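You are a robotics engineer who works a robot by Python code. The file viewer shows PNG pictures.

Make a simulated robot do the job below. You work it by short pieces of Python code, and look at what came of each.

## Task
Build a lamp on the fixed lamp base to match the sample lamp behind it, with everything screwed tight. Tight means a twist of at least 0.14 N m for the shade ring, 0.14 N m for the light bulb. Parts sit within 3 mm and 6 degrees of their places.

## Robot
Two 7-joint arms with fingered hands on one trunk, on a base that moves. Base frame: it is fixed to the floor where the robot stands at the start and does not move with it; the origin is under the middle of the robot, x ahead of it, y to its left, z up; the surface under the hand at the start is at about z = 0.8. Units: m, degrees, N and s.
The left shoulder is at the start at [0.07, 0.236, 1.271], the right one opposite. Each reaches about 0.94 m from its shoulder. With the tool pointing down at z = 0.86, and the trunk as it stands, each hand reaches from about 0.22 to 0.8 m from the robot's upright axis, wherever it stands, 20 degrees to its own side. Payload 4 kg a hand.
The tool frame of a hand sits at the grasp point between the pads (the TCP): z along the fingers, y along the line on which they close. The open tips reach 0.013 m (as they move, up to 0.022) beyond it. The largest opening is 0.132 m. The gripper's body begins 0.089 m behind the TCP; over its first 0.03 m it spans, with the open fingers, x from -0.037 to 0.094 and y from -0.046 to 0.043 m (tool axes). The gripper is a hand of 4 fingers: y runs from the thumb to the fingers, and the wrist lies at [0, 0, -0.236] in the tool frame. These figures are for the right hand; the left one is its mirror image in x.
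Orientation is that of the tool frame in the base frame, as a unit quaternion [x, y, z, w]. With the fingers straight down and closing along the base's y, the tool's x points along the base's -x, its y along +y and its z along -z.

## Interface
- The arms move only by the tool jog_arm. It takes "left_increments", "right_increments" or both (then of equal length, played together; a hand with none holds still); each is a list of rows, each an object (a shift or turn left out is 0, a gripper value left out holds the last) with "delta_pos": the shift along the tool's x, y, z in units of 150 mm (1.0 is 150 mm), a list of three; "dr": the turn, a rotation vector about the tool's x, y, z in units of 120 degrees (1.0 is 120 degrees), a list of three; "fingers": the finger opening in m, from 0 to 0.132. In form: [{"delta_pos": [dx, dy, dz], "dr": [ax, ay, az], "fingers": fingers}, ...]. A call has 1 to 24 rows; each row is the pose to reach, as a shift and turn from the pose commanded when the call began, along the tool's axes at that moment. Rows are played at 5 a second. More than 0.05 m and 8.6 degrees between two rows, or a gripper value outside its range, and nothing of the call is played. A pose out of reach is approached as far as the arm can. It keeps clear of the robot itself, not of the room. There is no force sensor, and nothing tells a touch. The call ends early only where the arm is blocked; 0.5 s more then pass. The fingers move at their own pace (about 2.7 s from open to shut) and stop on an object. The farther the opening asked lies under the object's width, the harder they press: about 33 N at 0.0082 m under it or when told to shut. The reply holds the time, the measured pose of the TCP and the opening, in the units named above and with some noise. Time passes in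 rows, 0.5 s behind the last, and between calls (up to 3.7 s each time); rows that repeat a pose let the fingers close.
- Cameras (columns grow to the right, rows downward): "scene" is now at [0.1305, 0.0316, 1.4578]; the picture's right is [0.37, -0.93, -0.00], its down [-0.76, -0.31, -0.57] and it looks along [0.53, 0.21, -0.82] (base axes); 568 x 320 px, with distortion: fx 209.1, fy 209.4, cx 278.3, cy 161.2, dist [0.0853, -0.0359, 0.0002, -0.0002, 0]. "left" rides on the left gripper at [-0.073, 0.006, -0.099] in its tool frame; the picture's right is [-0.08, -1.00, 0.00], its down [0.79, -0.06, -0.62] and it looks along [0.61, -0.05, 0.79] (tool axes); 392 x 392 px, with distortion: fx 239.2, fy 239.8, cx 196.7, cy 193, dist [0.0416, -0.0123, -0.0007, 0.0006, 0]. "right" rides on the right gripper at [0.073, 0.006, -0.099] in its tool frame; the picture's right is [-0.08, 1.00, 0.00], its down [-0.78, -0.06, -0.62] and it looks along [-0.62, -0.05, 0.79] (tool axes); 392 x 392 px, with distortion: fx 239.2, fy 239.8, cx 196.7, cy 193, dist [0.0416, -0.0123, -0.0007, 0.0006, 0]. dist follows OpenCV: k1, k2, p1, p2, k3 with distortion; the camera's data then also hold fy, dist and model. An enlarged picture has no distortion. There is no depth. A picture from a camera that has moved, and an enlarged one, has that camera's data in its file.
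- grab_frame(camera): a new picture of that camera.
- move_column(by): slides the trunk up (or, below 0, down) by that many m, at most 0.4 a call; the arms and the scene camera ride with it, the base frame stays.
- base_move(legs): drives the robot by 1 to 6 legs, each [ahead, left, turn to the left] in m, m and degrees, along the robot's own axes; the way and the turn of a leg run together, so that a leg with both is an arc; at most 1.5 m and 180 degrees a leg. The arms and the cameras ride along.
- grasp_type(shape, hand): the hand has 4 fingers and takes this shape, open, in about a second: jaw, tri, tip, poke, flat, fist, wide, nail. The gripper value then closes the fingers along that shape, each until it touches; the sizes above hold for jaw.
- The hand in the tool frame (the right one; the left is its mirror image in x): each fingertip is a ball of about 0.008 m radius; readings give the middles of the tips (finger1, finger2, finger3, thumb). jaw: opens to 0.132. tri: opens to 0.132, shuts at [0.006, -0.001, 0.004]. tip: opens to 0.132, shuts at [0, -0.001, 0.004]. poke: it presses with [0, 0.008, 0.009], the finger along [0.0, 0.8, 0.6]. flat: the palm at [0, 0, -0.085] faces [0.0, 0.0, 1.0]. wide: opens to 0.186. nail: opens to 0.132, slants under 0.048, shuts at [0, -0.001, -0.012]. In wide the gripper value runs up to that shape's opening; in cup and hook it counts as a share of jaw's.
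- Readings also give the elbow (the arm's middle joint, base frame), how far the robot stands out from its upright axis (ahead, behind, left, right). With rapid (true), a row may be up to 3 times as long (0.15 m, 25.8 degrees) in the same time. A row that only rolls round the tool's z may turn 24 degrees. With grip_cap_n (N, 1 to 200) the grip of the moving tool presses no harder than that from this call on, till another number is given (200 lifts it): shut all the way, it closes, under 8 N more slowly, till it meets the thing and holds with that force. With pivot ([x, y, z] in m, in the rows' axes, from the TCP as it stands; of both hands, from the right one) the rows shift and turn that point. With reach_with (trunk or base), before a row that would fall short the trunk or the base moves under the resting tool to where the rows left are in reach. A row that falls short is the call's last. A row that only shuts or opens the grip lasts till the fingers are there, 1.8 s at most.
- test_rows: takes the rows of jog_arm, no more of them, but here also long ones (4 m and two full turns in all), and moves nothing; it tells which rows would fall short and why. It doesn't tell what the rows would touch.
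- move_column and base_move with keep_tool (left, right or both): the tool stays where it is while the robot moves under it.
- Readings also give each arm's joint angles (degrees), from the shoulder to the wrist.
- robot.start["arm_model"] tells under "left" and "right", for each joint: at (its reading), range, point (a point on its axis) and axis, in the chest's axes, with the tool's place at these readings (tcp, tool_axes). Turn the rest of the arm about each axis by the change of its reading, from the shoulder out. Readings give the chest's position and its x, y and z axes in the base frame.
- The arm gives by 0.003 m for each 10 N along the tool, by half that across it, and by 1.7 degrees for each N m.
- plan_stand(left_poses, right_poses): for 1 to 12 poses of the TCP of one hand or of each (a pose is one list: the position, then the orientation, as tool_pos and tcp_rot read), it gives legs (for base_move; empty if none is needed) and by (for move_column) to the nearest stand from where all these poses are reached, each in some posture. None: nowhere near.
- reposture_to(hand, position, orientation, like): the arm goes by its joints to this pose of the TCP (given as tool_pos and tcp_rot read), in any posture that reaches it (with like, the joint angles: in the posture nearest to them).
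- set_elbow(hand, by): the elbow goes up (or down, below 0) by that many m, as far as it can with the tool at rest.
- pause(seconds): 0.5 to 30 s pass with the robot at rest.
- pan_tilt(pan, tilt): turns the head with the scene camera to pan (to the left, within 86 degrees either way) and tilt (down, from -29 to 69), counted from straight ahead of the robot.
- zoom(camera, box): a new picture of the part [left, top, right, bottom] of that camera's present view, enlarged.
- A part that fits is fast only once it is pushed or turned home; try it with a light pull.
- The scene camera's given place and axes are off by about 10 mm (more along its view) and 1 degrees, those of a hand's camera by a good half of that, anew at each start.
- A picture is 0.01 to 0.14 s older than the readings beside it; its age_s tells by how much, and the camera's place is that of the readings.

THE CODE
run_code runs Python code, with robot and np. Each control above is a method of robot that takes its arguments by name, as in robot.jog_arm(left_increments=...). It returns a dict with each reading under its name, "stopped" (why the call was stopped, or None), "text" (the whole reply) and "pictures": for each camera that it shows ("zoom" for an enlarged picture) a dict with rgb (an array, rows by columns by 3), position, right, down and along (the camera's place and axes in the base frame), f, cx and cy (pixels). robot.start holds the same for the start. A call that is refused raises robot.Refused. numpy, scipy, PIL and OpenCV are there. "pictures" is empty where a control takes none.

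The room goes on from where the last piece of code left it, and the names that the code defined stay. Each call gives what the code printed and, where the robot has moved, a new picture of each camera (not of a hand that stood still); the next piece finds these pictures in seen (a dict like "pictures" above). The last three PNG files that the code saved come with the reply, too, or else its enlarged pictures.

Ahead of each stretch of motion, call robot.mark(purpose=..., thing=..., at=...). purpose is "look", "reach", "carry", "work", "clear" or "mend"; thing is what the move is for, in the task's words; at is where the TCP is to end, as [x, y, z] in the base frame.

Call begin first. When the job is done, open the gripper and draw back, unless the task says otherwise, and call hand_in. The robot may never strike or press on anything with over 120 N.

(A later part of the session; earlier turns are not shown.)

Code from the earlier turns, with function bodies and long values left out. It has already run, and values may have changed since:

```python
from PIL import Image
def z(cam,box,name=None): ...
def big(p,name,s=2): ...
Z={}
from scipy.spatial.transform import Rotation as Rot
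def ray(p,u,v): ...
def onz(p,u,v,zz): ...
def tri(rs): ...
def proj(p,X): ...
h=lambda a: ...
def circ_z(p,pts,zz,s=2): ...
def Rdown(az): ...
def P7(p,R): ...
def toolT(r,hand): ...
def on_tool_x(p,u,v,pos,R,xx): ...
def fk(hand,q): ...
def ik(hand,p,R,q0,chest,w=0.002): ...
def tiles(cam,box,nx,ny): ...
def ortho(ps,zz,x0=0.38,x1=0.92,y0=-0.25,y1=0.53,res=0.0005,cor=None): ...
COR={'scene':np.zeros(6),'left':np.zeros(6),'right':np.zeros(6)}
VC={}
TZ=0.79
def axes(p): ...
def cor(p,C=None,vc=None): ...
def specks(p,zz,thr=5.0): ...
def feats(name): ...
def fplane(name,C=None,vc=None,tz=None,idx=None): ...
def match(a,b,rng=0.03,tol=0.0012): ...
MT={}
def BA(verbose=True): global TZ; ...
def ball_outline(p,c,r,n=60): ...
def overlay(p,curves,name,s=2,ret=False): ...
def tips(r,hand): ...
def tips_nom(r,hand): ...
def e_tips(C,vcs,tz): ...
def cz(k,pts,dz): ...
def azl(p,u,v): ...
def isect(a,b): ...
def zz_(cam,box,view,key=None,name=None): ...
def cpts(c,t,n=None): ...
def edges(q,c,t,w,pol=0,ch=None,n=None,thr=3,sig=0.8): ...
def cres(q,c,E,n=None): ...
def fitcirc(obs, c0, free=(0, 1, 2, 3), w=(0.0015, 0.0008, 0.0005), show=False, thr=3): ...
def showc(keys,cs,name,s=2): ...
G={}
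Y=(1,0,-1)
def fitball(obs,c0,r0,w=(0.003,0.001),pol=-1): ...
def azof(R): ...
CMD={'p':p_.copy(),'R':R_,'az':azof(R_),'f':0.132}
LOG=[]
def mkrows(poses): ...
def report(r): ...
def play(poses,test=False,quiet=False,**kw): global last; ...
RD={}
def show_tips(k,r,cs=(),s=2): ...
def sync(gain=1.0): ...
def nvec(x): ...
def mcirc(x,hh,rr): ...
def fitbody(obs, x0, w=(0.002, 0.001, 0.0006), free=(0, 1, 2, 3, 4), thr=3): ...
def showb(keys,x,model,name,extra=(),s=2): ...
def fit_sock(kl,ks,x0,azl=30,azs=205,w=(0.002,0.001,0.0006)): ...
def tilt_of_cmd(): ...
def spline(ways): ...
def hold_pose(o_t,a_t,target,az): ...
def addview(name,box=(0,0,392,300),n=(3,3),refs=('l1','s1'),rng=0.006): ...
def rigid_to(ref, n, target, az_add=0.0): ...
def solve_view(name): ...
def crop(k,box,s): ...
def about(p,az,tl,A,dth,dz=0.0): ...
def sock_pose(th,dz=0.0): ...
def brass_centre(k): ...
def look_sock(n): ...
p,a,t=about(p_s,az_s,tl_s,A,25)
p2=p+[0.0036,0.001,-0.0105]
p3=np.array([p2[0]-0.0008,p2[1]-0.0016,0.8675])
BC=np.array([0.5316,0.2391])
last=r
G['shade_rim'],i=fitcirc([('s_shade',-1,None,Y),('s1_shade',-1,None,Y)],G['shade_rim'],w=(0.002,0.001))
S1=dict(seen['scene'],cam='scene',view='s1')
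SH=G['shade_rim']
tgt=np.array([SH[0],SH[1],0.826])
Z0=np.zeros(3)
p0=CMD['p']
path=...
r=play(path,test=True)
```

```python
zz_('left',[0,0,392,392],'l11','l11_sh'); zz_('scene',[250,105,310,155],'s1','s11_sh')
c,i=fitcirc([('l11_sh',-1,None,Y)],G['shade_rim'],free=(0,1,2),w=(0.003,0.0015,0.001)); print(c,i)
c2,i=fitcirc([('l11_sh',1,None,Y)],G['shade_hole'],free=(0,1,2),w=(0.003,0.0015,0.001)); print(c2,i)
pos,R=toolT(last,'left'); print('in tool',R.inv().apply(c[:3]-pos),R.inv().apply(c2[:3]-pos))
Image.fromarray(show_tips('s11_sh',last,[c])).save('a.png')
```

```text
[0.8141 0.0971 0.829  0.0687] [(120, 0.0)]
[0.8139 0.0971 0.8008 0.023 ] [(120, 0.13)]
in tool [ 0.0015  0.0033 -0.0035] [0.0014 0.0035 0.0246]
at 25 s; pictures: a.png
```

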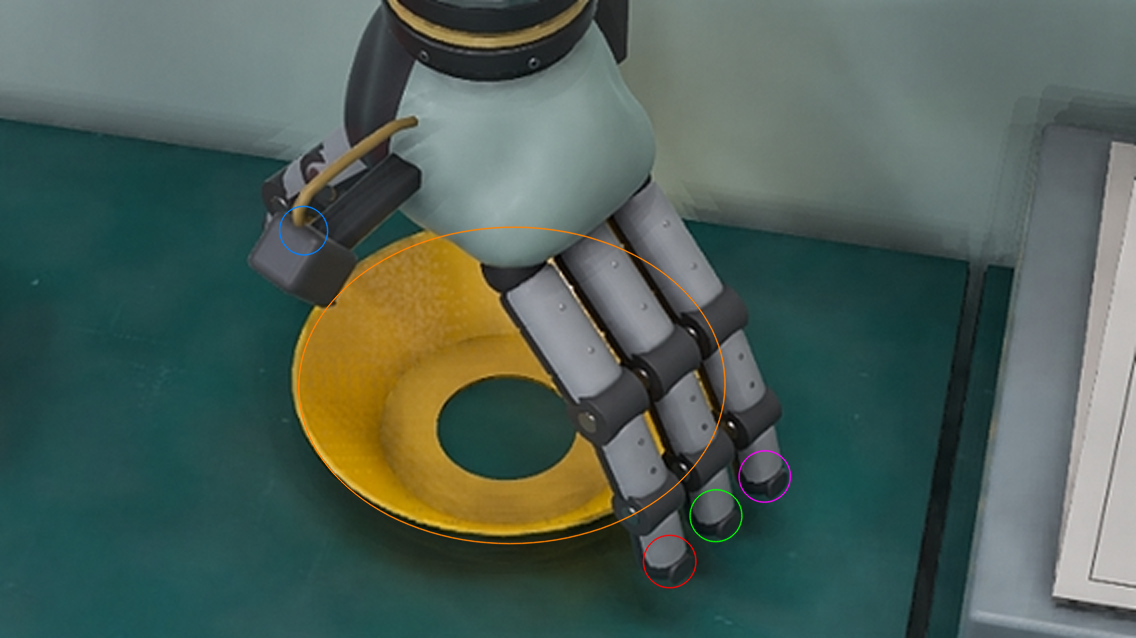

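```python
addview('l11',box=(0,0,392,330),refs=('s1','s0','l1'),rng=0.008)
RD['l11']=last
BA()
G['shade_hole'],i=fitcirc([('s_shade',1,None,Y),('s1_shade',1,None,Y)],G['shade_hole'],w=(0.002,0.001)); print('shade_hole',G['shade_hole'],i)
G['shade_rim'],i=fitcirc([('s_shade',-1,None,Y),('s1_shade',-1,None,Y)],G['shade_rim'],w=(0.002,0.001)); print('shade_rim',G['shade_rim'],i)
c,i=fitcirc([('l11_sh',-1,None,Y)],c,free=(0,1,2),w=(0.003,0.0015,0.001)); print(c,i)
c2,i=fitcirc([('l11_sh',1,None,Y)],c2,free=(0,1,2),w=(0.003,0.0015,0.001)); print(c2,i)
cs,i=fitcirc([('s11_sh',-1,(90,220),Y)],G['shade_rim'],free=(0,1),w=(0.003,0.0015,0.001)); print('scene now',cs,i)
print('in tool',R.inv().apply(c[:3]-pos))
Image.fromarray(show_tips('l11_sh',last,[c,c2])).save('a.png')
```

```text
l11 s1 29 13
l11 s0 29 8
l11 l1 29 0
scene [ 3.  -4.2 -6.1] [ 0.87 -0.1  -0.14] sd [0.7 0.5 0.8] [0.05 0.06 0.07]
left [ 0.4  2.6 -2.6] [ 0.27  0.05 -0.39] sd [0.2 0.3 0.4] [0.02 0.05 0.06]
right [ 1.4 -3.6 -2.8] [-0.49  0.21 -0.27] sd [0.5 0.5 0.6] [0.08 0.08 0.08]
TZ 0.8019 sd 0.5 rms [0.56, 0.89, 0.84, 0.34, 0.71, 0.31, 0.48, 0.56, 0.36, 0.59, 0.54, 0.67, 0.39, 0.38, 0.57, 0.73, 0.5, 0.45, 0.32, 0.47, 0.45, 0.42, 0.51, 0.49, 0.4, 2.82, 2.71, 0.56]
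{'l0': [-0.35, -0.28, -0.52, -0.03, -0.02, -0.0], 'l1': [-0.71, -0.26, -0.15, 0.02, -0.02, -0.03], 'l11': [0.02, -1.38, 0.77, 0.24, -0.02, 0.19], 'l2': [-0.73, 0.34, -0.35, -0.03, -0.0, 0.01], 'l4': [0.32, 0.7, 0.69, -0.03, 0.03, 0.06], 'l5': [-0.1, 0.47, 0.18, -0.02, -0.04, -0.12], 'l6': [0.37, -0.15, -0.43, -0.02, 0.05, -0.05], 'l7': [1.04, 0.42, -0.54, -0.08, -0.02, -0.04], 'l8': [-0.47, 0.41, 0.06, 0.03, 0.0, -0.02], 'l9': [0.68, -0.01, 0.17, -0.07, 0.03, -0.02], 'r0': [0.1, -0.61, -0.24, 0.02, 0.01, -0.01], 's0': [0.04, 0.27, 0.05, 0.03, 0.02, -0.01], 's1': [-0.03, -0.28, -0.06, -0.02, -0.02, 0.01]}
shade_hole [0.8143 0.0988 0.8041 0.0229] [(120, 0.14), (120, 0.18)]
shade_rim [0.8145 0.0988 0.8321 0.0687] [(120, 0.08), (120, 0.07)]
[0.8135 0.0981 0.8273 0.0687] [(120, 0.09)]
[0.8133 0.0981 0.7991 0.023 ] [(120, 0.14)]
scene now [0.8147 0.0987 0.8321 0.0687] [(44, 0.04)]
in tool [ 0.0004  0.0028 -0.0018]
at 25 s; pictures: a.png
```

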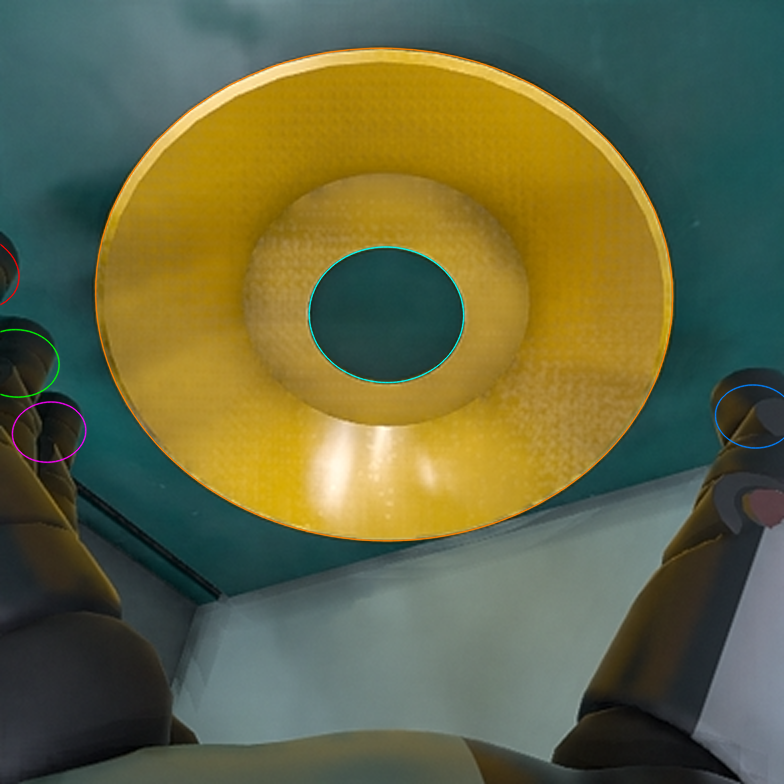

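```python
for k in [k for k in MT if k[0]=='l11']: del MT[k]
VC.pop('l11',None); BA(verbose=False); print(COR,TZ)
print(Z['l11_sh']['position'],pos+R.apply([-0.073,0.006,-0.099]))
c,i=fitcirc([('l11_sh',-1,None,Y)],c,free=(0,1,2),w=(0.003,0.0015,0.001)); d=R.inv().apply(c[:3]-pos); print('in tool',d)
g=CMD['p']+R.apply([d[0],d[1]-0.001,0.004])
play([(CMD['p']+(g-CMD['p'])*0.5,240,0.157),(g,240,0.147),(g,240,0.136),(g,240,0.12)],grip_cap_n=10)
zz_('left',[0,0,392,392],'l12','l12_sh'); zz_('scene',[250,105,310,155],'s1','s12_sh')
SHD=[(0,0.0687),(-0.028,0.023)]
def fit_shade(kl,x0,w=(0.004,0.002,0.001),more=()):
    x,i=fitbody([(kl,0,0.0687,-1,None,Y),(kl,-0.028,0.023,1,None,Y)]+list(more),x0,w=w); pos,R=toolT(last,'left')
    print(x,i,np.degrees(x[3:]),'rim in tool',R.inv().apply(x[:3]-pos),'axis',R.inv().apply(nvec(x))); return x
xh=fit_shade('l12_sh',np.r_[c[:3],0,0])
showb(['l12_sh','s12_sh'],xh,SHD,'a.png')
```

```text
{'scene': array([ 0.0036, -0.0037, -0.0062,  0.015 , -0.0027, -0.0033]), 'left': array([ 0.0001,  0.0028, -0.0022,  0.0041,  0.0016, -0.0082]), 'right': array([ 0.0013, -0.0035, -0.0026, -0.0077,  0.0043, -0.0057])} 0.8014590865788859
[0.7478 0.131  0.9245] [0.7482 0.1316 0.9246]
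in tool [ 0.0021  0.0029 -0.0036]
t 27.0 stopped None pos [0.8157 0.0968 0.8203] err mm [ 0.2  0.1 -1.7] az 239.98 rot err [ 0.33 -0.09 -0.02] gap 0.1306
  q [84.9, 17.3, -117.3, 41.9, -66.3, 17.1, 9.6] elbow [0.5581, 0.1921, 1.2345] chest [0.1075, -0.0428, 1.278] 
  tips [[-0.0227, 0.072, 0.0057], [0.0003, 0.076, 0.0035], [0.0233, 0.072, 0.0047], [0.0, -0.0777, 0.0023]]
[0.8148 0.098  0.8289 0.0036 0.0031] [(109, 0.12), (120, 0.13)] [0.2045 0.1777] rim in tool [-0.0014 -0.0006 -0.0086] axis [-0.     -0.0103 -0.9999]
at 27 s; pictures: scene, left, a.png
```

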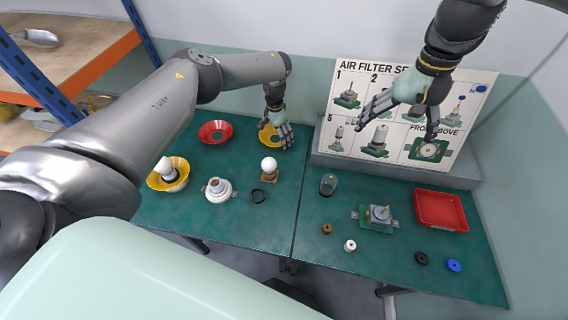

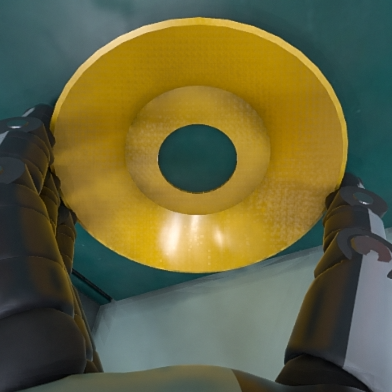

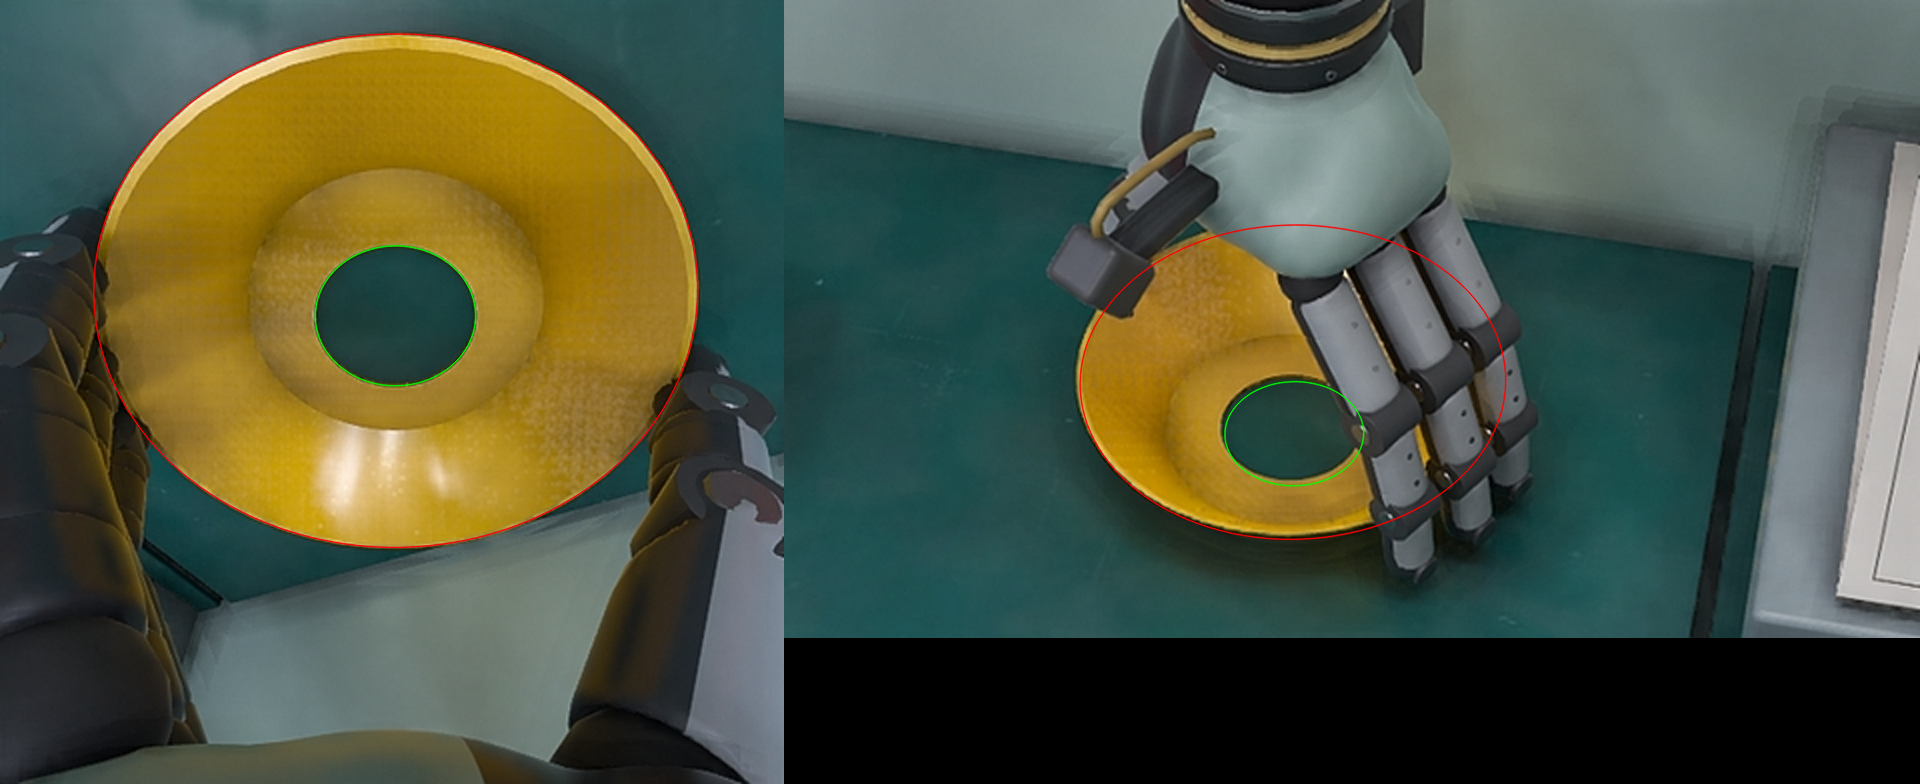

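```python
robot.mark(purpose='carry',thing='yellow shade',at=[0.5316,0.2391,0.853])
p0=CMD['p']
play(spline([(4,p0+[-0.004,0.002,0.028],240)]))
zz_('left',[0,0,392,392],'l13','l13_sh'); zz_('scene',[250,100,310,150],'s1','s13_sh')
pos,R=toolT(last,'left')
xh=fit_shade('l13_sh',np.r_[pos+R.apply([-0.0014,-0.0006,-0.007]),0,0])
showb(['l13_sh','s13_sh'],xh,SHD,'a.png')
```

```text
rows 4 max step 0.0097 0.0
t 28.2 stopped None pos [0.8125 0.0987 0.8506] err mm [1.  0.  0.6] az 239.87 rot err [ 0.25  0.05 -0.13] gap 0.1222
  q [88.0, 20.4, -115.3, 47.9, -68.8, 15.3, 10.9] elbow [0.557, 0.2105, 1.2561] chest [0.1079, -0.0427, 1.278] 
  tips [[-0.0228, 0.0639, 0.0078], [0.0007, 0.0637, 0.0069], [0.0235, 0.0623, 0.0069], [0.0003, -0.0616, 0.0077]]
[ 0.8116  0.1007  0.857  -0.0031  0.0104] [(18, 0.14), (20, 0.58)] [-0.1787  0.5971] rim in tool [-0.0018 -0.0013 -0.0064] axis [-0.0109 -0.0108 -0.9999]
at 28 s; pictures: scene, left, a.png
```

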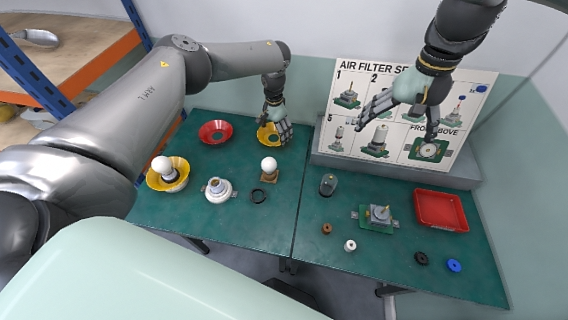

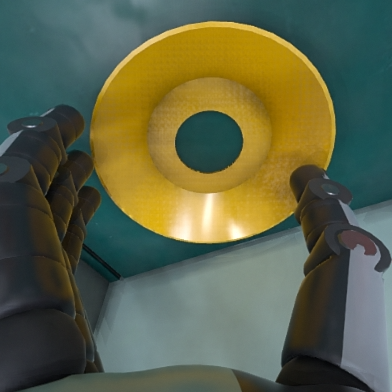

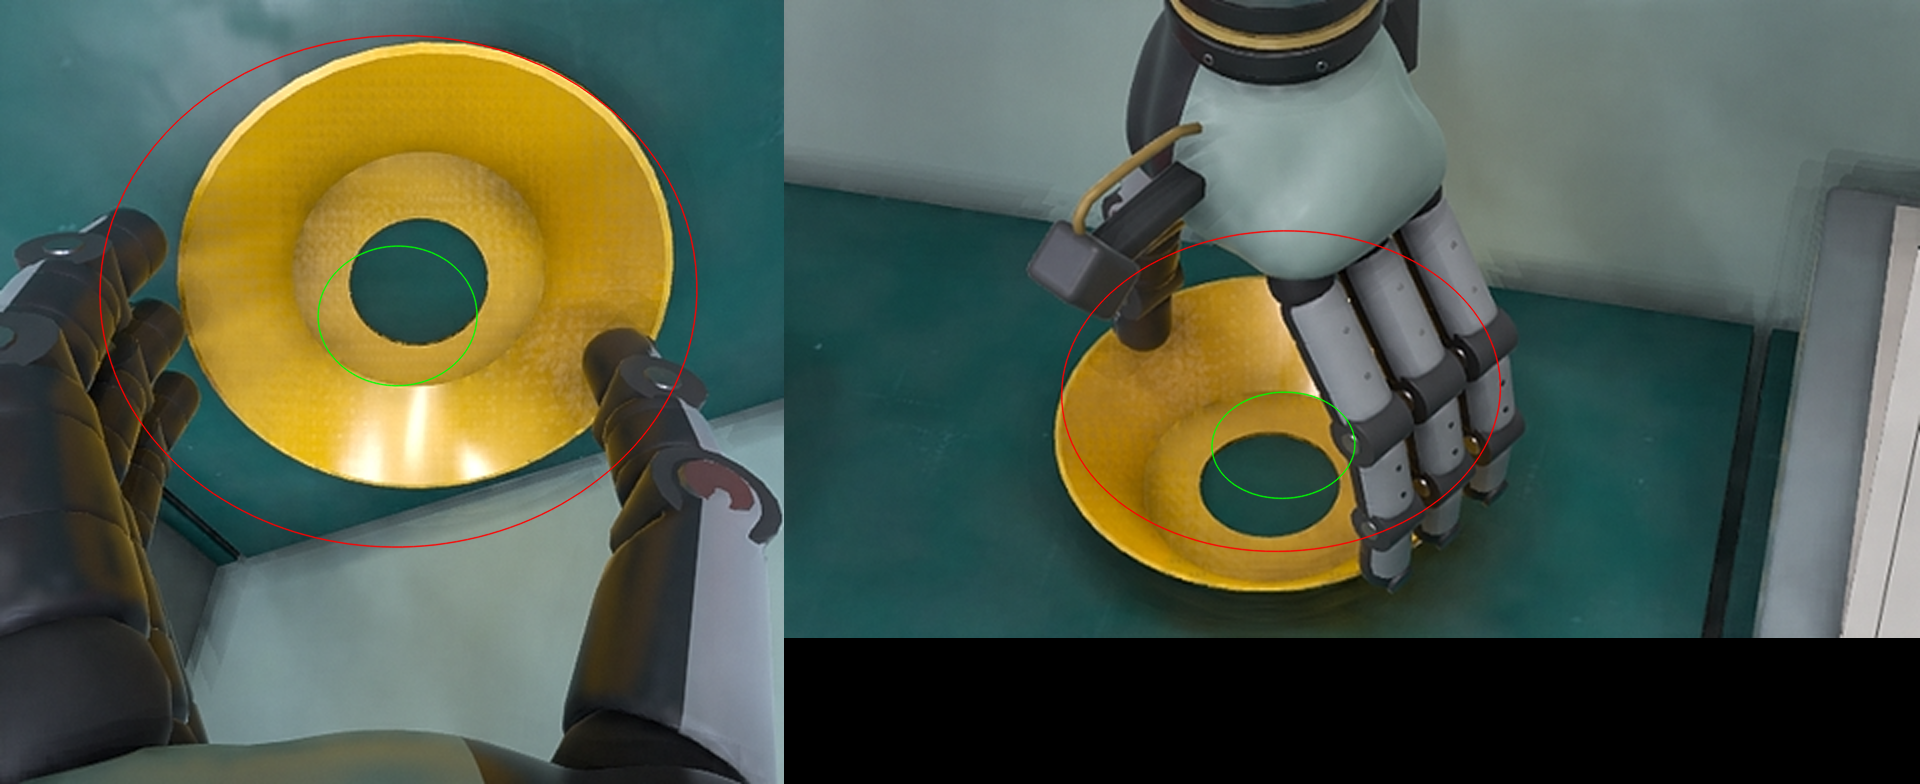

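```python
c0=np.r_[0.8175,0.1045,0.8317,0.0687]
cs,i=fitcirc([('s13_sh',-1,(100,230),Y)],c0,free=(0,1),w=(0.005,0.002,0.001)); print('scene',cs,i)
ch_,i=fitcirc([('s13_sh',1,None,Y)],[*cs[:2],0.8037,0.023],free=(0,1),w=(0.003,0.002,0.001)); print('scene hole',ch_,i)
xh=fit_shade('l13_sh',np.r_[cs[0],cs[1]-0.001,0.829,0,0],w=(0.006,0.004,0.002,0.001))
showb(['l13_sh','s13_sh'],xh,SHD,'a.png')
def logr(t): return [r for c,r in LOG if abs(r['time']-t)<0.06][0]
for key,t,pts in [('s2_sock',6.1,dict(fpip=(319,404,.033),fdip=(362,478,.033),tpip=(770,217,.012),tdip=(731,307,.012))),('s3_sock',7.5,dict(fpip=(316,371,.033),fdip=(402,453,.033),tpip=(817,158,.012),tdip=(731,263,.012)))]:
    rr=logr(t); pos,R=toolT(rr,'left'); print(rr['left_fingertips'])
    for n,(u,v,xx) in pts.items(): print('  ',n,on_tool_x(cor(Z[key]),h(u),h(v),pos,R,xx))
def chestT(r): return np.array(r['chest position']),Rot.from_matrix(np.array(r['chest axes']).T)
def ikw(p,R,q0,w=0.01):
    cp,cR=chestT(last); q,e=ik('left',cR.inv().apply(np.array(p)-cp),cR.inv()*R,np.array(q0,float),np.zeros(3),w=w)
    return q,e,cR.apply(fk('left',q)[2])+cp
def lean(phi,tilt): 
    e=np.array([np.cos(np.radians(phi)),np.sin(np.radians(phi)),0]); return np.cross([0,0,1.],e)*np.radians(tilt)
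def e_(phi): return np.array([np.cos(np.radians(phi)),np.sin(np.radians(phi)),0])
qn=last['left_joint angles']
for phi in (120,135,150,165,180):
    for flip in (0,180):
        q,e,pts=ikw(np.r_[cs[:2],0.824]+e_(phi)*0.061,Rot.from_rotvec(lean(phi,28))*Rdown(phi+flip),np.r_[qn[:6],phi+flip-230])
        q2,e2,pts2=ikw(np.r_[BC,0.854]+e_(phi)*0.061,Rot.from_rotvec(lean(phi,41))*Rdown(phi+flip),q)
        print(phi,flip,np.round(q),round(e,1),np.round(pts[3],2),'| place',np.round(q2),round(e2,1),np.round(pts2[3],2))
```

```text
scene [0.816  0.1064 0.8317 0.0687] [(40, 0.02)]
scene hole [0.8158 0.1064 0.8037 0.023 ] [(120, 0.16)]
[0.8164 0.1063 0.8307 0.0025 0.0021] [(112, 0.07), (120, 0.15)] [0.1416 0.1231] rim in tool [-0.0004 -0.0084  0.0199] axis [-0.0019 -0.0064 -1.    ]
[[-0.0233, 0.041, 0.0047], [0.0, 0.0409, 0.005], [0.0232, 0.0409, 0.0048], [0.0002, -0.042, 0.0041]]
   fpip [ 0.033   0.0585 -0.0509]
   fdip [ 0.033   0.0543 -0.0187]
   tpip [ 0.012  -0.0568 -0.0536]
   tdip [ 0.012  -0.0443 -0.0228]
[[-0.023, 0.0172, 0.0035], [0.0003, 0.0308, 0.0058], [0.0226, 0.0209, 0.0039], [-0.0002, -0.0239, 0.0027]]
   fpip [ 0.033   0.0497 -0.0453]
   fdip [ 0.033   0.039  -0.0145]
   tpip [ 0.012  -0.0504 -0.0458]
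   tdip [ 0.012  -0.031  -0.0207]
120 0 [  79.   54. -107.   78.  -38.   11. -113.] 0.0 [0.48 0.4  1.23] | place [  71.  107. -116.  119.  -19.   15. -135.] 0.0 [0.2  0.52 1.29]
120 180 [  79.   54. -107.   78.  -38.   11.   67.] 0.0 [0.48 0.4  1.23] | place [  71.  107. -116.  119.  -19.   15.   45.] 0.0 [0.2  0.52 1.29]
135 0 [  81.   56. -110.   88.  -34.   -2.  -95.] 0.0 [0.47 0.41 1.23] | place [  70.  111. -123.  128.   -7.    1. -127.] 0.0 [0.17 0.52 1.3 ]
135 180 [  81.   56. -110.   88.  -34.   -2.   85.] 0.0 [0.47 0.41 1.23] | place [  70.  111. -123.  128.   -7.    1.   53.] 0.0 [0.17 0.52 1.3 ]
150 0 [  83.   55. -113.   95.  -34.  -15.  -76.] 0.0 [0.48 0.4  1.24] | place [  70.  111. -131.  135.    6.  -15. -122.] 0.0 [0.17 0.52 1.29]
150 180 [  83.   55. -113.   95.  -34.  -15.  104.] 0.0 [0.48 0.4  1.24] | place [  70.  111. -131.  135.    6.  -15.   58.] 0.0 [0.17 0.52 1.29]
165 0 [  84.   50. -115.   98.  -39.  -25.  -55.] 0.0 [0.49 0.38 1.24] | place [  70.  103. -143.  141.   27.  -32. -122.] 0.0 [0.21 0.53 1.28]
165 180 [  84.   50. -115.   98.  -39.  -25.  125.] 0.0 [0.49 0.38 1.24] | place [  70.  103. -143.  141.   27.  -32.   58.] 0.0 [0.21 0.53 1.28]
180 0 [  86.   43. -117.   97.  -47.  -31.  -31.] 0.0 [0.52 0.34 1.25] | place [  81.   52. -147.  144.  -84.  -95.   34.] 7.3 [0.48 0.4  1.22]
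180 180 [  86.   43. -116.   97.  -47.  -31.  149.] 0.0 [0.52 0.34 1.25] | place [  85.   58. -147.  144.  -48.  -89.  172.] 29.1 [0.45 0.42 1.24]
at 28 s; pictures: a.png
```

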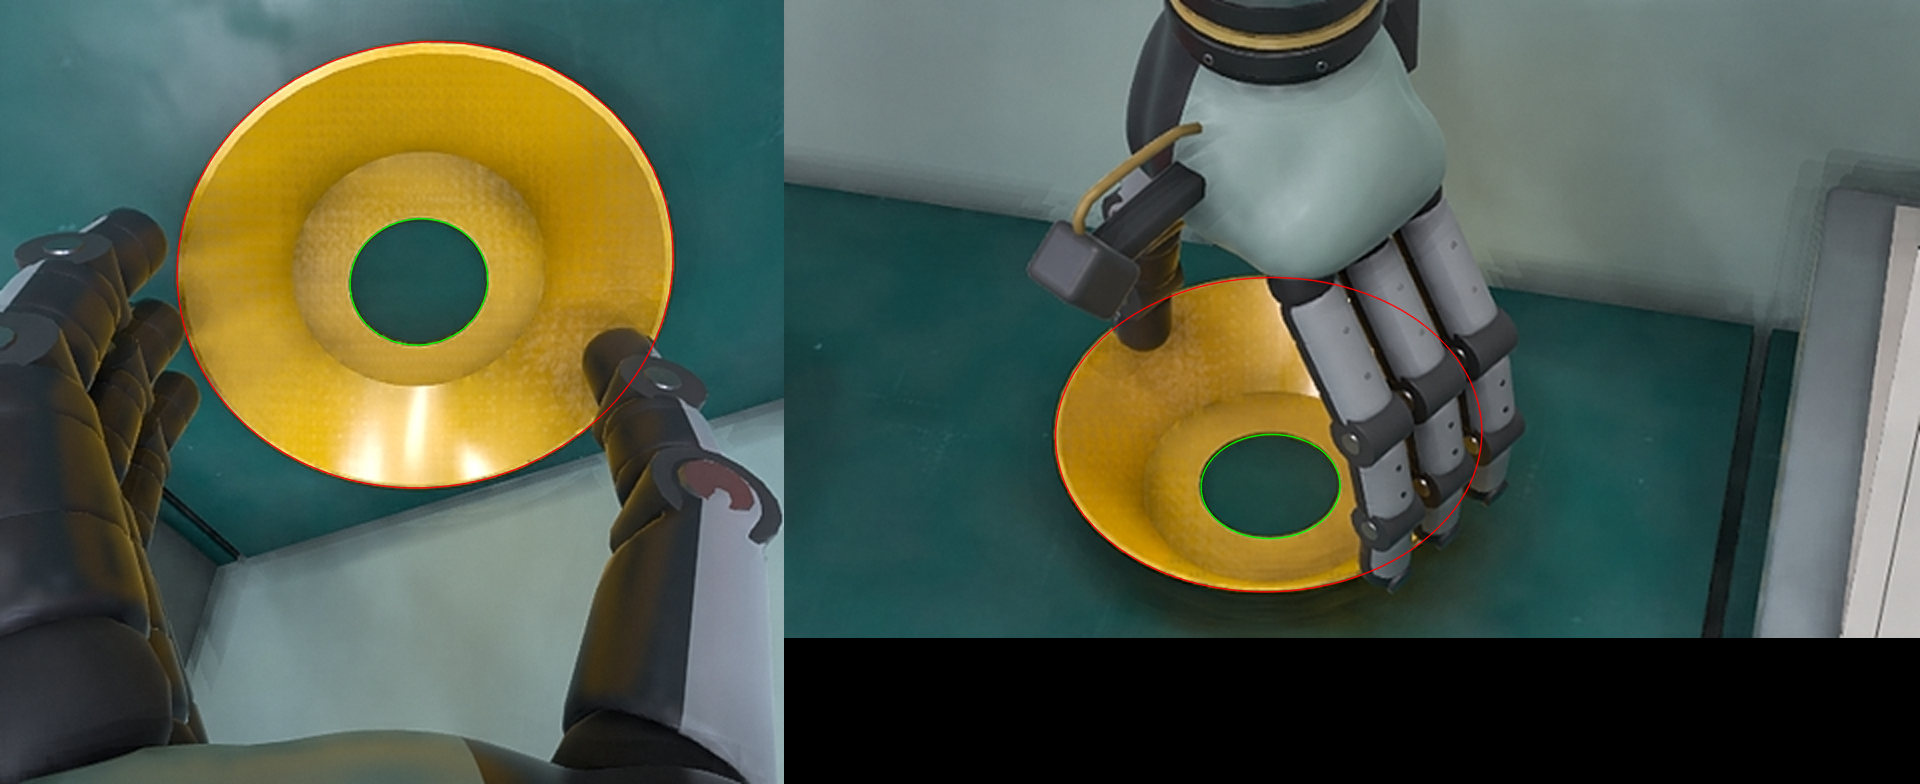

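```python
S=np.array([0.8160,0.1064]); PHI=135; AZ=315; TL=lean(PHI,40); Rg=Rot.from_rotvec(TL)*Rdown(AZ)
wa=np.radians(40.4); e=e_(PHI); nin=-e*np.cos(wa)+np.array([0,0,np.sin(wa)]); d=0.0125
Pc=np.r_[S,0]+e*(0.0687-d*np.sin(wa))+[0,0,0.8317-d*np.cos(wa)]
gp=Pc+nin*0.001-Rg.apply([0,0,0.0045]); zt=Rg.apply([0,0,1]); print(gp,zt)
robot.mark(purpose='mend',thing='yellow shade',at=[float(v) for v in gp])
p0=CMD['p']
pre=gp-zt*0.024+nin*0.0025
path=spline([(3,p0+[-0.008,0.009,0.026],252,0.095,TL*0.15),(9,gp-zt*0.055+nin*0.008,296,0.04,TL*0.75),(13,gp-zt*0.036+nin*0.003,AZ,0.018,TL),(16,pre,AZ,0.018,TL)])
Rs=[CMD['R']]+[p[3]*Rdown(p[1]) for p in path]; print([round(np.degrees((a.inv()*b).magnitude()),1) for a,b in zip(Rs,Rs[1:])])
r=play(path,test=True)
```

```text
[0.7716 0.1508 0.8263] [ 0.4545 -0.4545 -0.766 ]
rows 16 max step 0.0191 8.3
[np.float64(2.2), np.float64(5.2), np.float64(6.0), np.float64(6.7), np.float64(8.4), np.float64(9.3), np.float64(9.4), np.float64(8.8), np.float64(7.4), np.float64(7.0), np.float64(7.0), np.float64(5.4), np.float64(2.1), np.float64(0.0), np.float64(0.0), np.float64(0.0)]
every row is in reach
left fingertips at the last pose, as now bent (base frame): [[0.784, 0.106, 0.881], [0.8, 0.123, 0.882], [0.816, 0.14, 0.881], [0.732, 0.191, 0.801]]
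at 28 s; pictures: scene
```

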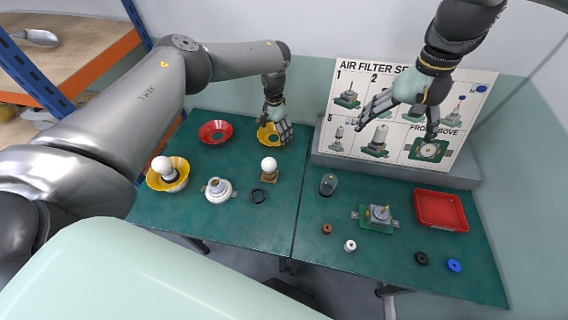

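```python
path=spline([(3,p0+[-0.007,0.008,0.026],250,0.095,TL*0.12),(10,gp-zt*0.058+nin*0.010,294,0.035,TL*0.72),(15,gp-zt*0.036+nin*0.003,AZ,0.018,TL),(17,pre,AZ,0.018,TL)])
Rs=[CMD['R']]+[p[3]*Rdown(p[1]) for p in path]; mx=max(np.degrees((a.inv()*b).magnitude()) for a,b in zip(Rs,Rs[1:])); print(mx)
for i,p in enumerate(path):
    f=max(p[2],0.122-0.04*0.2*max(i-1,0)); Rr=p[3]*Rdown(p[1]); th=p[0]+Rr.apply([0,-f/2-0.0095,0.005]); fi=p[0]+Rr.apply([0,f/2+0.008,0.005])
    print(i,round(f,3),'thumb r,z',round(np.linalg.norm(th[:2]-S),3),round(th[2],3),'finger',round(np.linalg.norm(fi[:2]-S),3),round(fi[2],3))
if mx<8.55: play(path,grip_cap_n=30)
```

```text
rows 17 max step 0.0167 7.1
8.137162526801156
0 0.122 thumb r,z 0.062 0.851 finger 0.077 0.852
1 0.122 thumb r,z 0.064 0.863 finger 0.076 0.865
2 0.114 thumb r,z 0.063 0.869 finger 0.07 0.873
3 0.106 thumb r,z 0.066 0.867 finger 0.062 0.875
4 0.098 thumb r,z 0.075 0.865 finger 0.052 0.878
5 0.09 thumb r,z 0.088 0.863 finger 0.045 0.881
6 0.082 thumb r,z 0.103 0.86 finger 0.043 0.884
7 0.074 thumb r,z 0.115 0.858 finger 0.049 0.887
8 0.066 thumb r,z 0.122 0.856 finger 0.056 0.889
9 0.058 thumb r,z 0.122 0.855 finger 0.061 0.889
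10 0.05 thumb r,z 0.118 0.854 finger 0.063 0.888
11 0.042 thumb r,z 0.112 0.851 finger 0.064 0.884
12 0.034 thumb r,z 0.106 0.847 finger 0.066 0.878
13 0.026 thumb r,z 0.1 0.843 finger 0.067 0.87
14 0.018 thumb r,z 0.095 0.84 finger 0.067 0.863
15 0.018 thumb r,z 0.09 0.834 finger 0.063 0.857
16 0.018 thumb r,z 0.087 0.831 finger 0.06 0.853
t 32.7 stopped None pos [0.7627 0.1609 0.8448] err mm [ 0.6  0.6 -1.5] az 314.9 rot err [ 0.1   0.12 -0.11] gap 0.0194
  q [69.7, 67.5, -98.0, 96.7, -24.4, -3.4, 77.3] elbow [0.4162, 0.4537, 1.2129] chest [0.1052, -0.0427, 1.2743] 
  tips [[-0.0227, 0.0167, 0.0051], [0.0004, 0.0163, 0.0053], [0.0226, 0.0168, 0.0052], [0.0, -0.0187, 0.0033]]
at 33 s; pictures: scene, left
```

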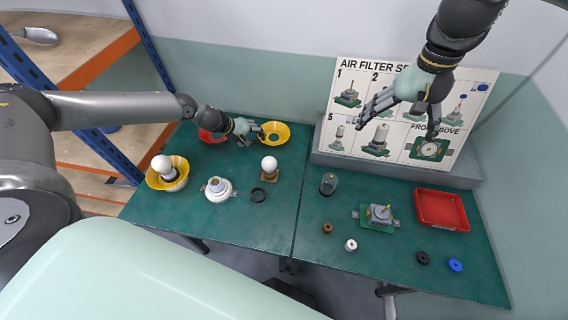

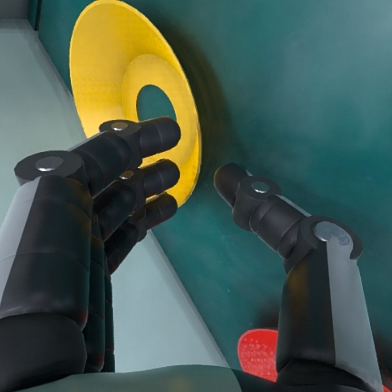

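```python
zz_('left',[30,0,290,260],'l14','l14_sh'); zz_('scene',[225,105,295,157],'s1','s14_sh')
cs,i=fitcirc([('s14_sh',-1,(180,450),Y)],[*S,0.8317,0.0687],free=(0,1),w=(0.003,0.002,0.001)); print('scene',cs,i)
x,i=fitbody([('l14_sh',0,0.0687,-1,(130,340),Y),('l14_sh',-0.028,0.023,1,(170,360),Y)],np.r_[cs[:3],0,0],w=(0.004,0.002,0.001),free=(0,1,2)); print(x,i); xh=x
pos,R=toolT(last,'left')
print('rim point in tool',R.inv().apply(x[:3]+e*0.0687-pos),'planned',Rg.inv().apply(np.r_[S,0.8317]+e*0.0687-pre))
Image.fromarray(np.hstack([show_tips('l14_sh',last,[np.r_[x[:3],0.0687],np.r_[x[:2],x[2]-0.028,0.023]]),np.pad(show_tips('s14_sh',last,[cs]),((0,146),(0,0),(0,0)))])).save('a.png')
```

```text
scene [0.8162 0.1064 0.8317 0.0687] [(84, 0.0)]
[0.8169 0.1052 0.8297 0.     0.    ] [(63, 0.07), (58, 0.03)]
rim point in tool [-0.001  -0.0027  0.0174] planned [-0.     -0.0036  0.016 ]
at 33 s; pictures: a.png
```

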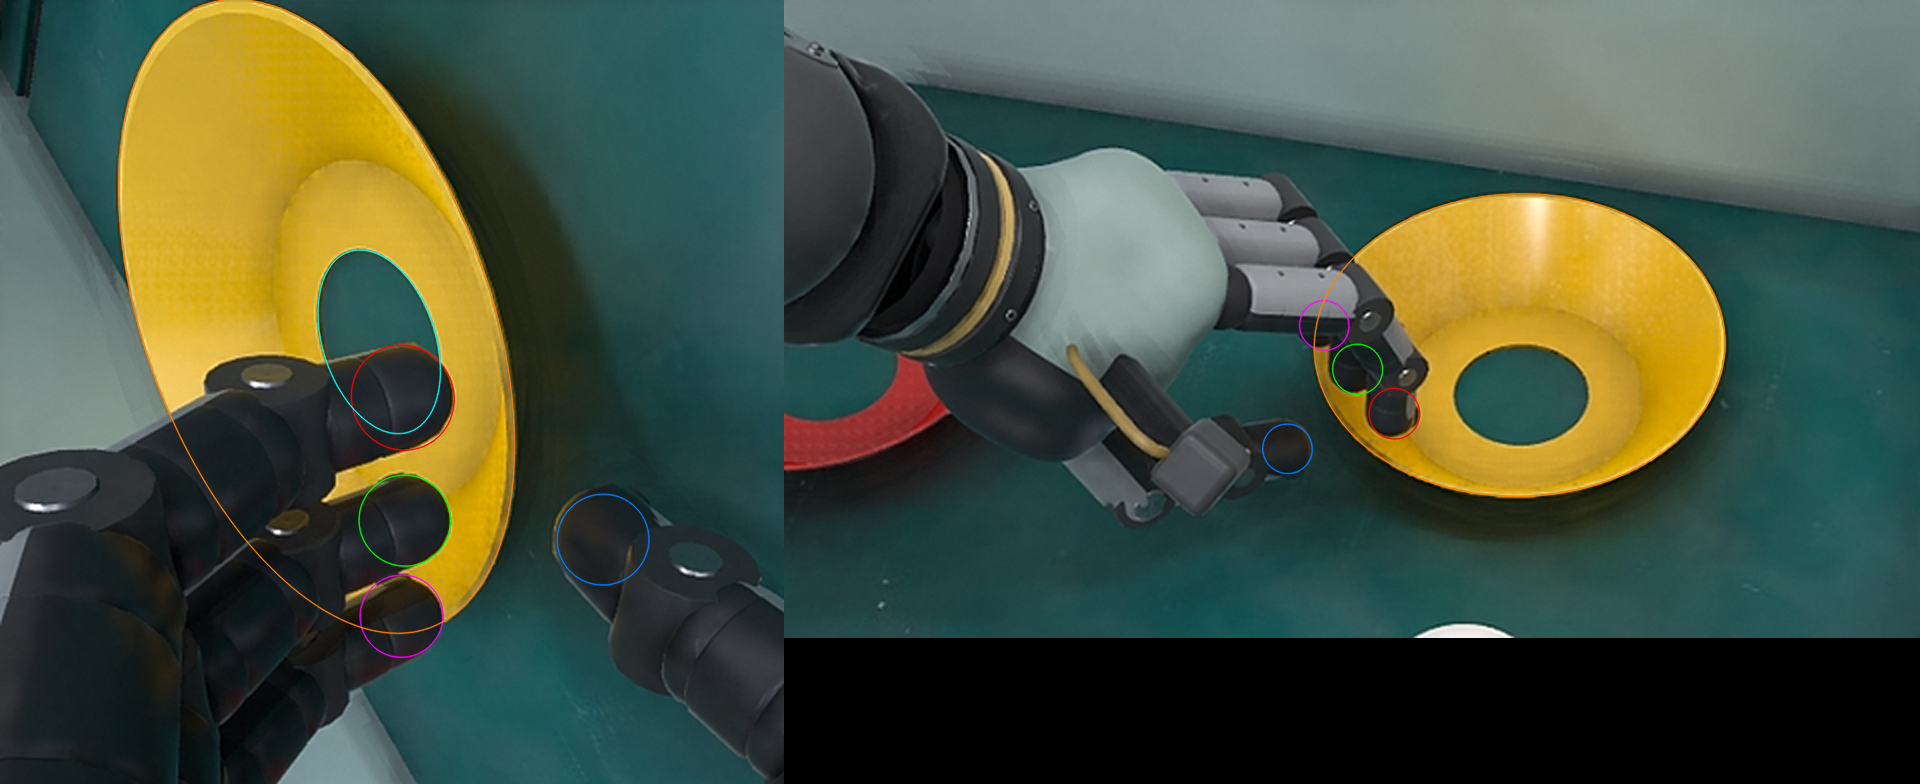

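```python
rp=R.inv().apply(x[:3]+e*0.0687-pos)
p0=CMD['p']; pf=p0+Rg.apply(rp-np.array([0,-0.0025,-0.009]))
T_=Rot.from_rotvec(TL)
path=spline([(3,p0+(pf-p0)*0.62+nin*0.0005,AZ,0.013,TL),(6,pf,AZ,0.009,TL)])+[(pf,AZ,0.0,T_)]
play(path,grip_cap_n=25)
zz_('left',[30,0,290,260],'l15','l15_sh'); zz_('scene',[235,105,305,157],'s1','s15_sh')
def fit_shade2(kl,ks,x0,al=(130,340),ah=(170,360),as_=(180,450),w=(0.004,0.002,0.001),name='a.png',ash=None,extra=()):
    x,i=fitbody([(kl,0,0.0687,-1,al,Y),(kl,-0.028,0.023,1,ah,Y),(ks,0,0.0687,-1,as_,Y),(ks,-0.028,0.023,1,ash,Y)],x0,w=w); pos,R=toolT(last,'left')
    print(x,i,np.degrees(x[3:]),'centre in tool',R.inv().apply(x[:3]-pos),'axis',R.inv().apply(nvec(x)),'hole',x[:3]-0.028*nvec(x)); showb([kl,ks],x,SHD,name,extra=extra); return x
xh=fit_shade2('l15_sh','s15_sh',np.r_[S,0.831,0,0])
```

```text
rows 6 max step 0.007 0.0
t 35.0 stopped None pos [0.7731 0.1478 0.8254] err mm [-0.1  0.1 -0.6] az 314.9 rot err [ 0.1   0.12 -0.11] gap 0.0035
  q [67.9, 63.7, -97.9, 92.9, -22.9, -3.5, 77.0] elbow [0.4271, 0.4396, 1.2017] chest [0.1053, -0.0429, 1.2743] 
  tips [[-0.0233, 0.0089, 0.0043], [-0.0004, 0.0055, 0.0043], [0.0228, 0.0089, 0.005], [0.0002, -0.0093, 0.0021]]
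[ 0.8161  0.107   0.8309 -0.0018  0.0006] [(36, 0.5), (17, 0.31), (82, 0.12), (110, 0.04)] [-0.1005  0.0319] centre in tool [0.0016 0.049  0.0338] axis [-0.0011  0.6394 -0.7688] hole [0.8161 0.107  0.8029]
at 35 s; pictures: scene, left, a.png
```

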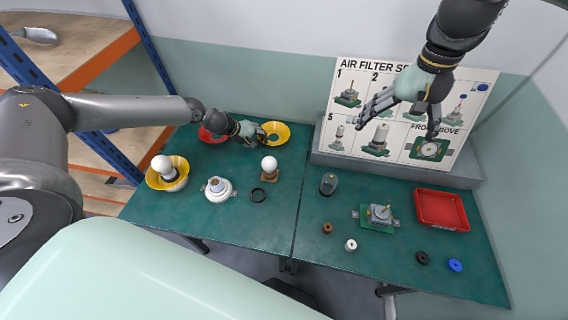

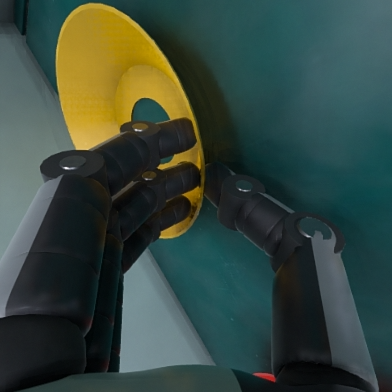

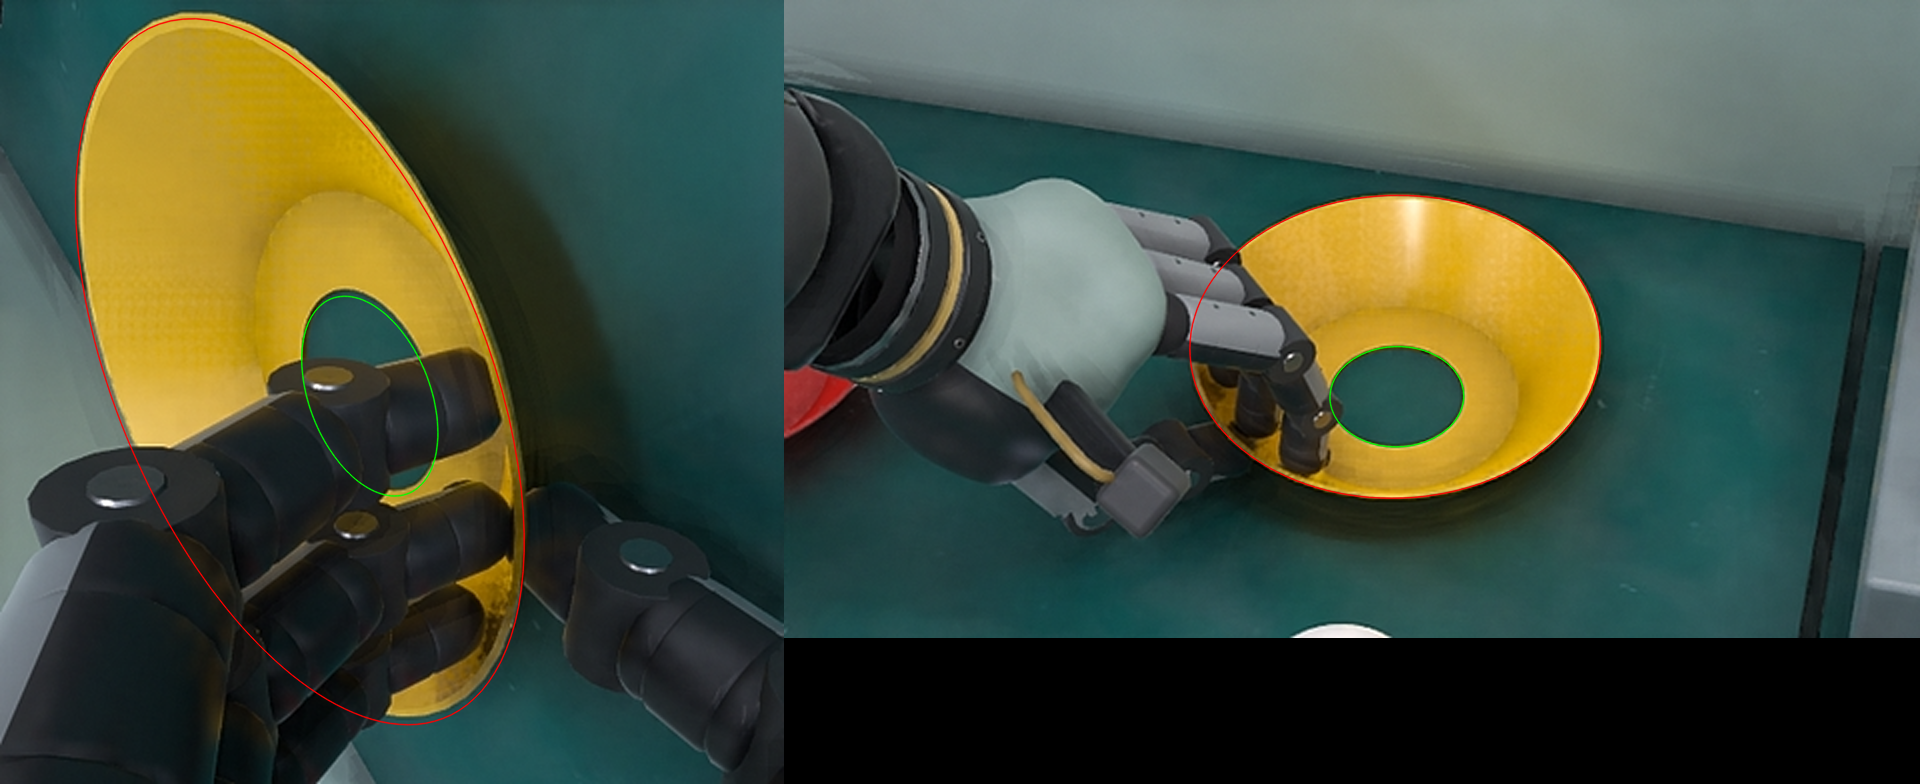

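```python
def fit_shade_hand(kl,x0,w=(0.004,0.002,0.001),al=(130,340),ah=(170,360),free=(0,1,2,3,4)):
    x,i=fitbody([(kl,0,0.0687,-1,al,Y),(kl,-0.028,0.023,1,ah,Y)],x0,w=w,free=free); pos,R=toolT(last,'left')
    print(x,i,np.degrees(x[3:]),'centre in tool',R.inv().apply(x[:3]-pos),'axis',R.inv().apply(nvec(x))); return x,R.inv().apply(x[:3]-pos),R.inv().apply(nvec(x))
xa,o_t,a_t=fit_shade_hand('l15_sh',np.r_[S+[0.0007,-0.0012],0.8297,0,0])
robot.mark(purpose='carry',thing='yellow shade',at=[0.488,0.283,0.855])
p0=CMD['p']
play(spline([(4,p0+[-0.005,0.004,0.03],AZ)]))
zz_('left',[30,0,290,260],'l16','l16_sh'); zz_('scene',[235,100,305,152],'s1','s16_sh')
pos,R=toolT(last,'left'); n_=R.apply(a_t)
xh,o2,a2=fit_shade_hand('l16_sh',np.r_[pos+R.apply(o_t),n_[:2]/n_[2]],w=(0.008,0.005,0.003,0.002,0.001))
showb(['l16_sh','s16_sh'],xh,SHD,'a.png')
```

```text
[ 0.8167  0.1054  0.8292 -0.0019  0.0025] [(70, 0.01), (49, 0.03)] [-0.1067  0.1422] centre in tool [0.001  0.0491 0.0361] axis [ 0.0002  0.6383 -0.7698]
rows 4 max step 0.0105 0.0
t 36.3 stopped None pos [0.7686 0.1519 0.8555] err mm [ 0.4  0.2 -0.5] az 315.08 rot err [0.05 0.14 0.03] gap 0.003
  q [70.3, 66.8, -96.2, 97.0, -26.8, -4.1, 78.3] elbow [0.4186, 0.4512, 1.2126] chest [0.1053, -0.0427, 1.2743] 
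  tips [[-0.0233, 0.0089, 0.0043], [0.001, 0.0062, 0.0044], [0.0228, 0.0089, 0.005], [-0.0002, -0.0079, 0.0015]]
[ 0.8038  0.1053  0.8659  0.0211 -0.0673] [(23, 0.11), (7, 0.61)] [ 1.2108 -3.8547] centre in tool [-0.0081  0.0511  0.0291] axis [-0.0337  0.6872 -0.7257]
at 36 s; pictures: scene, left, a.png
```

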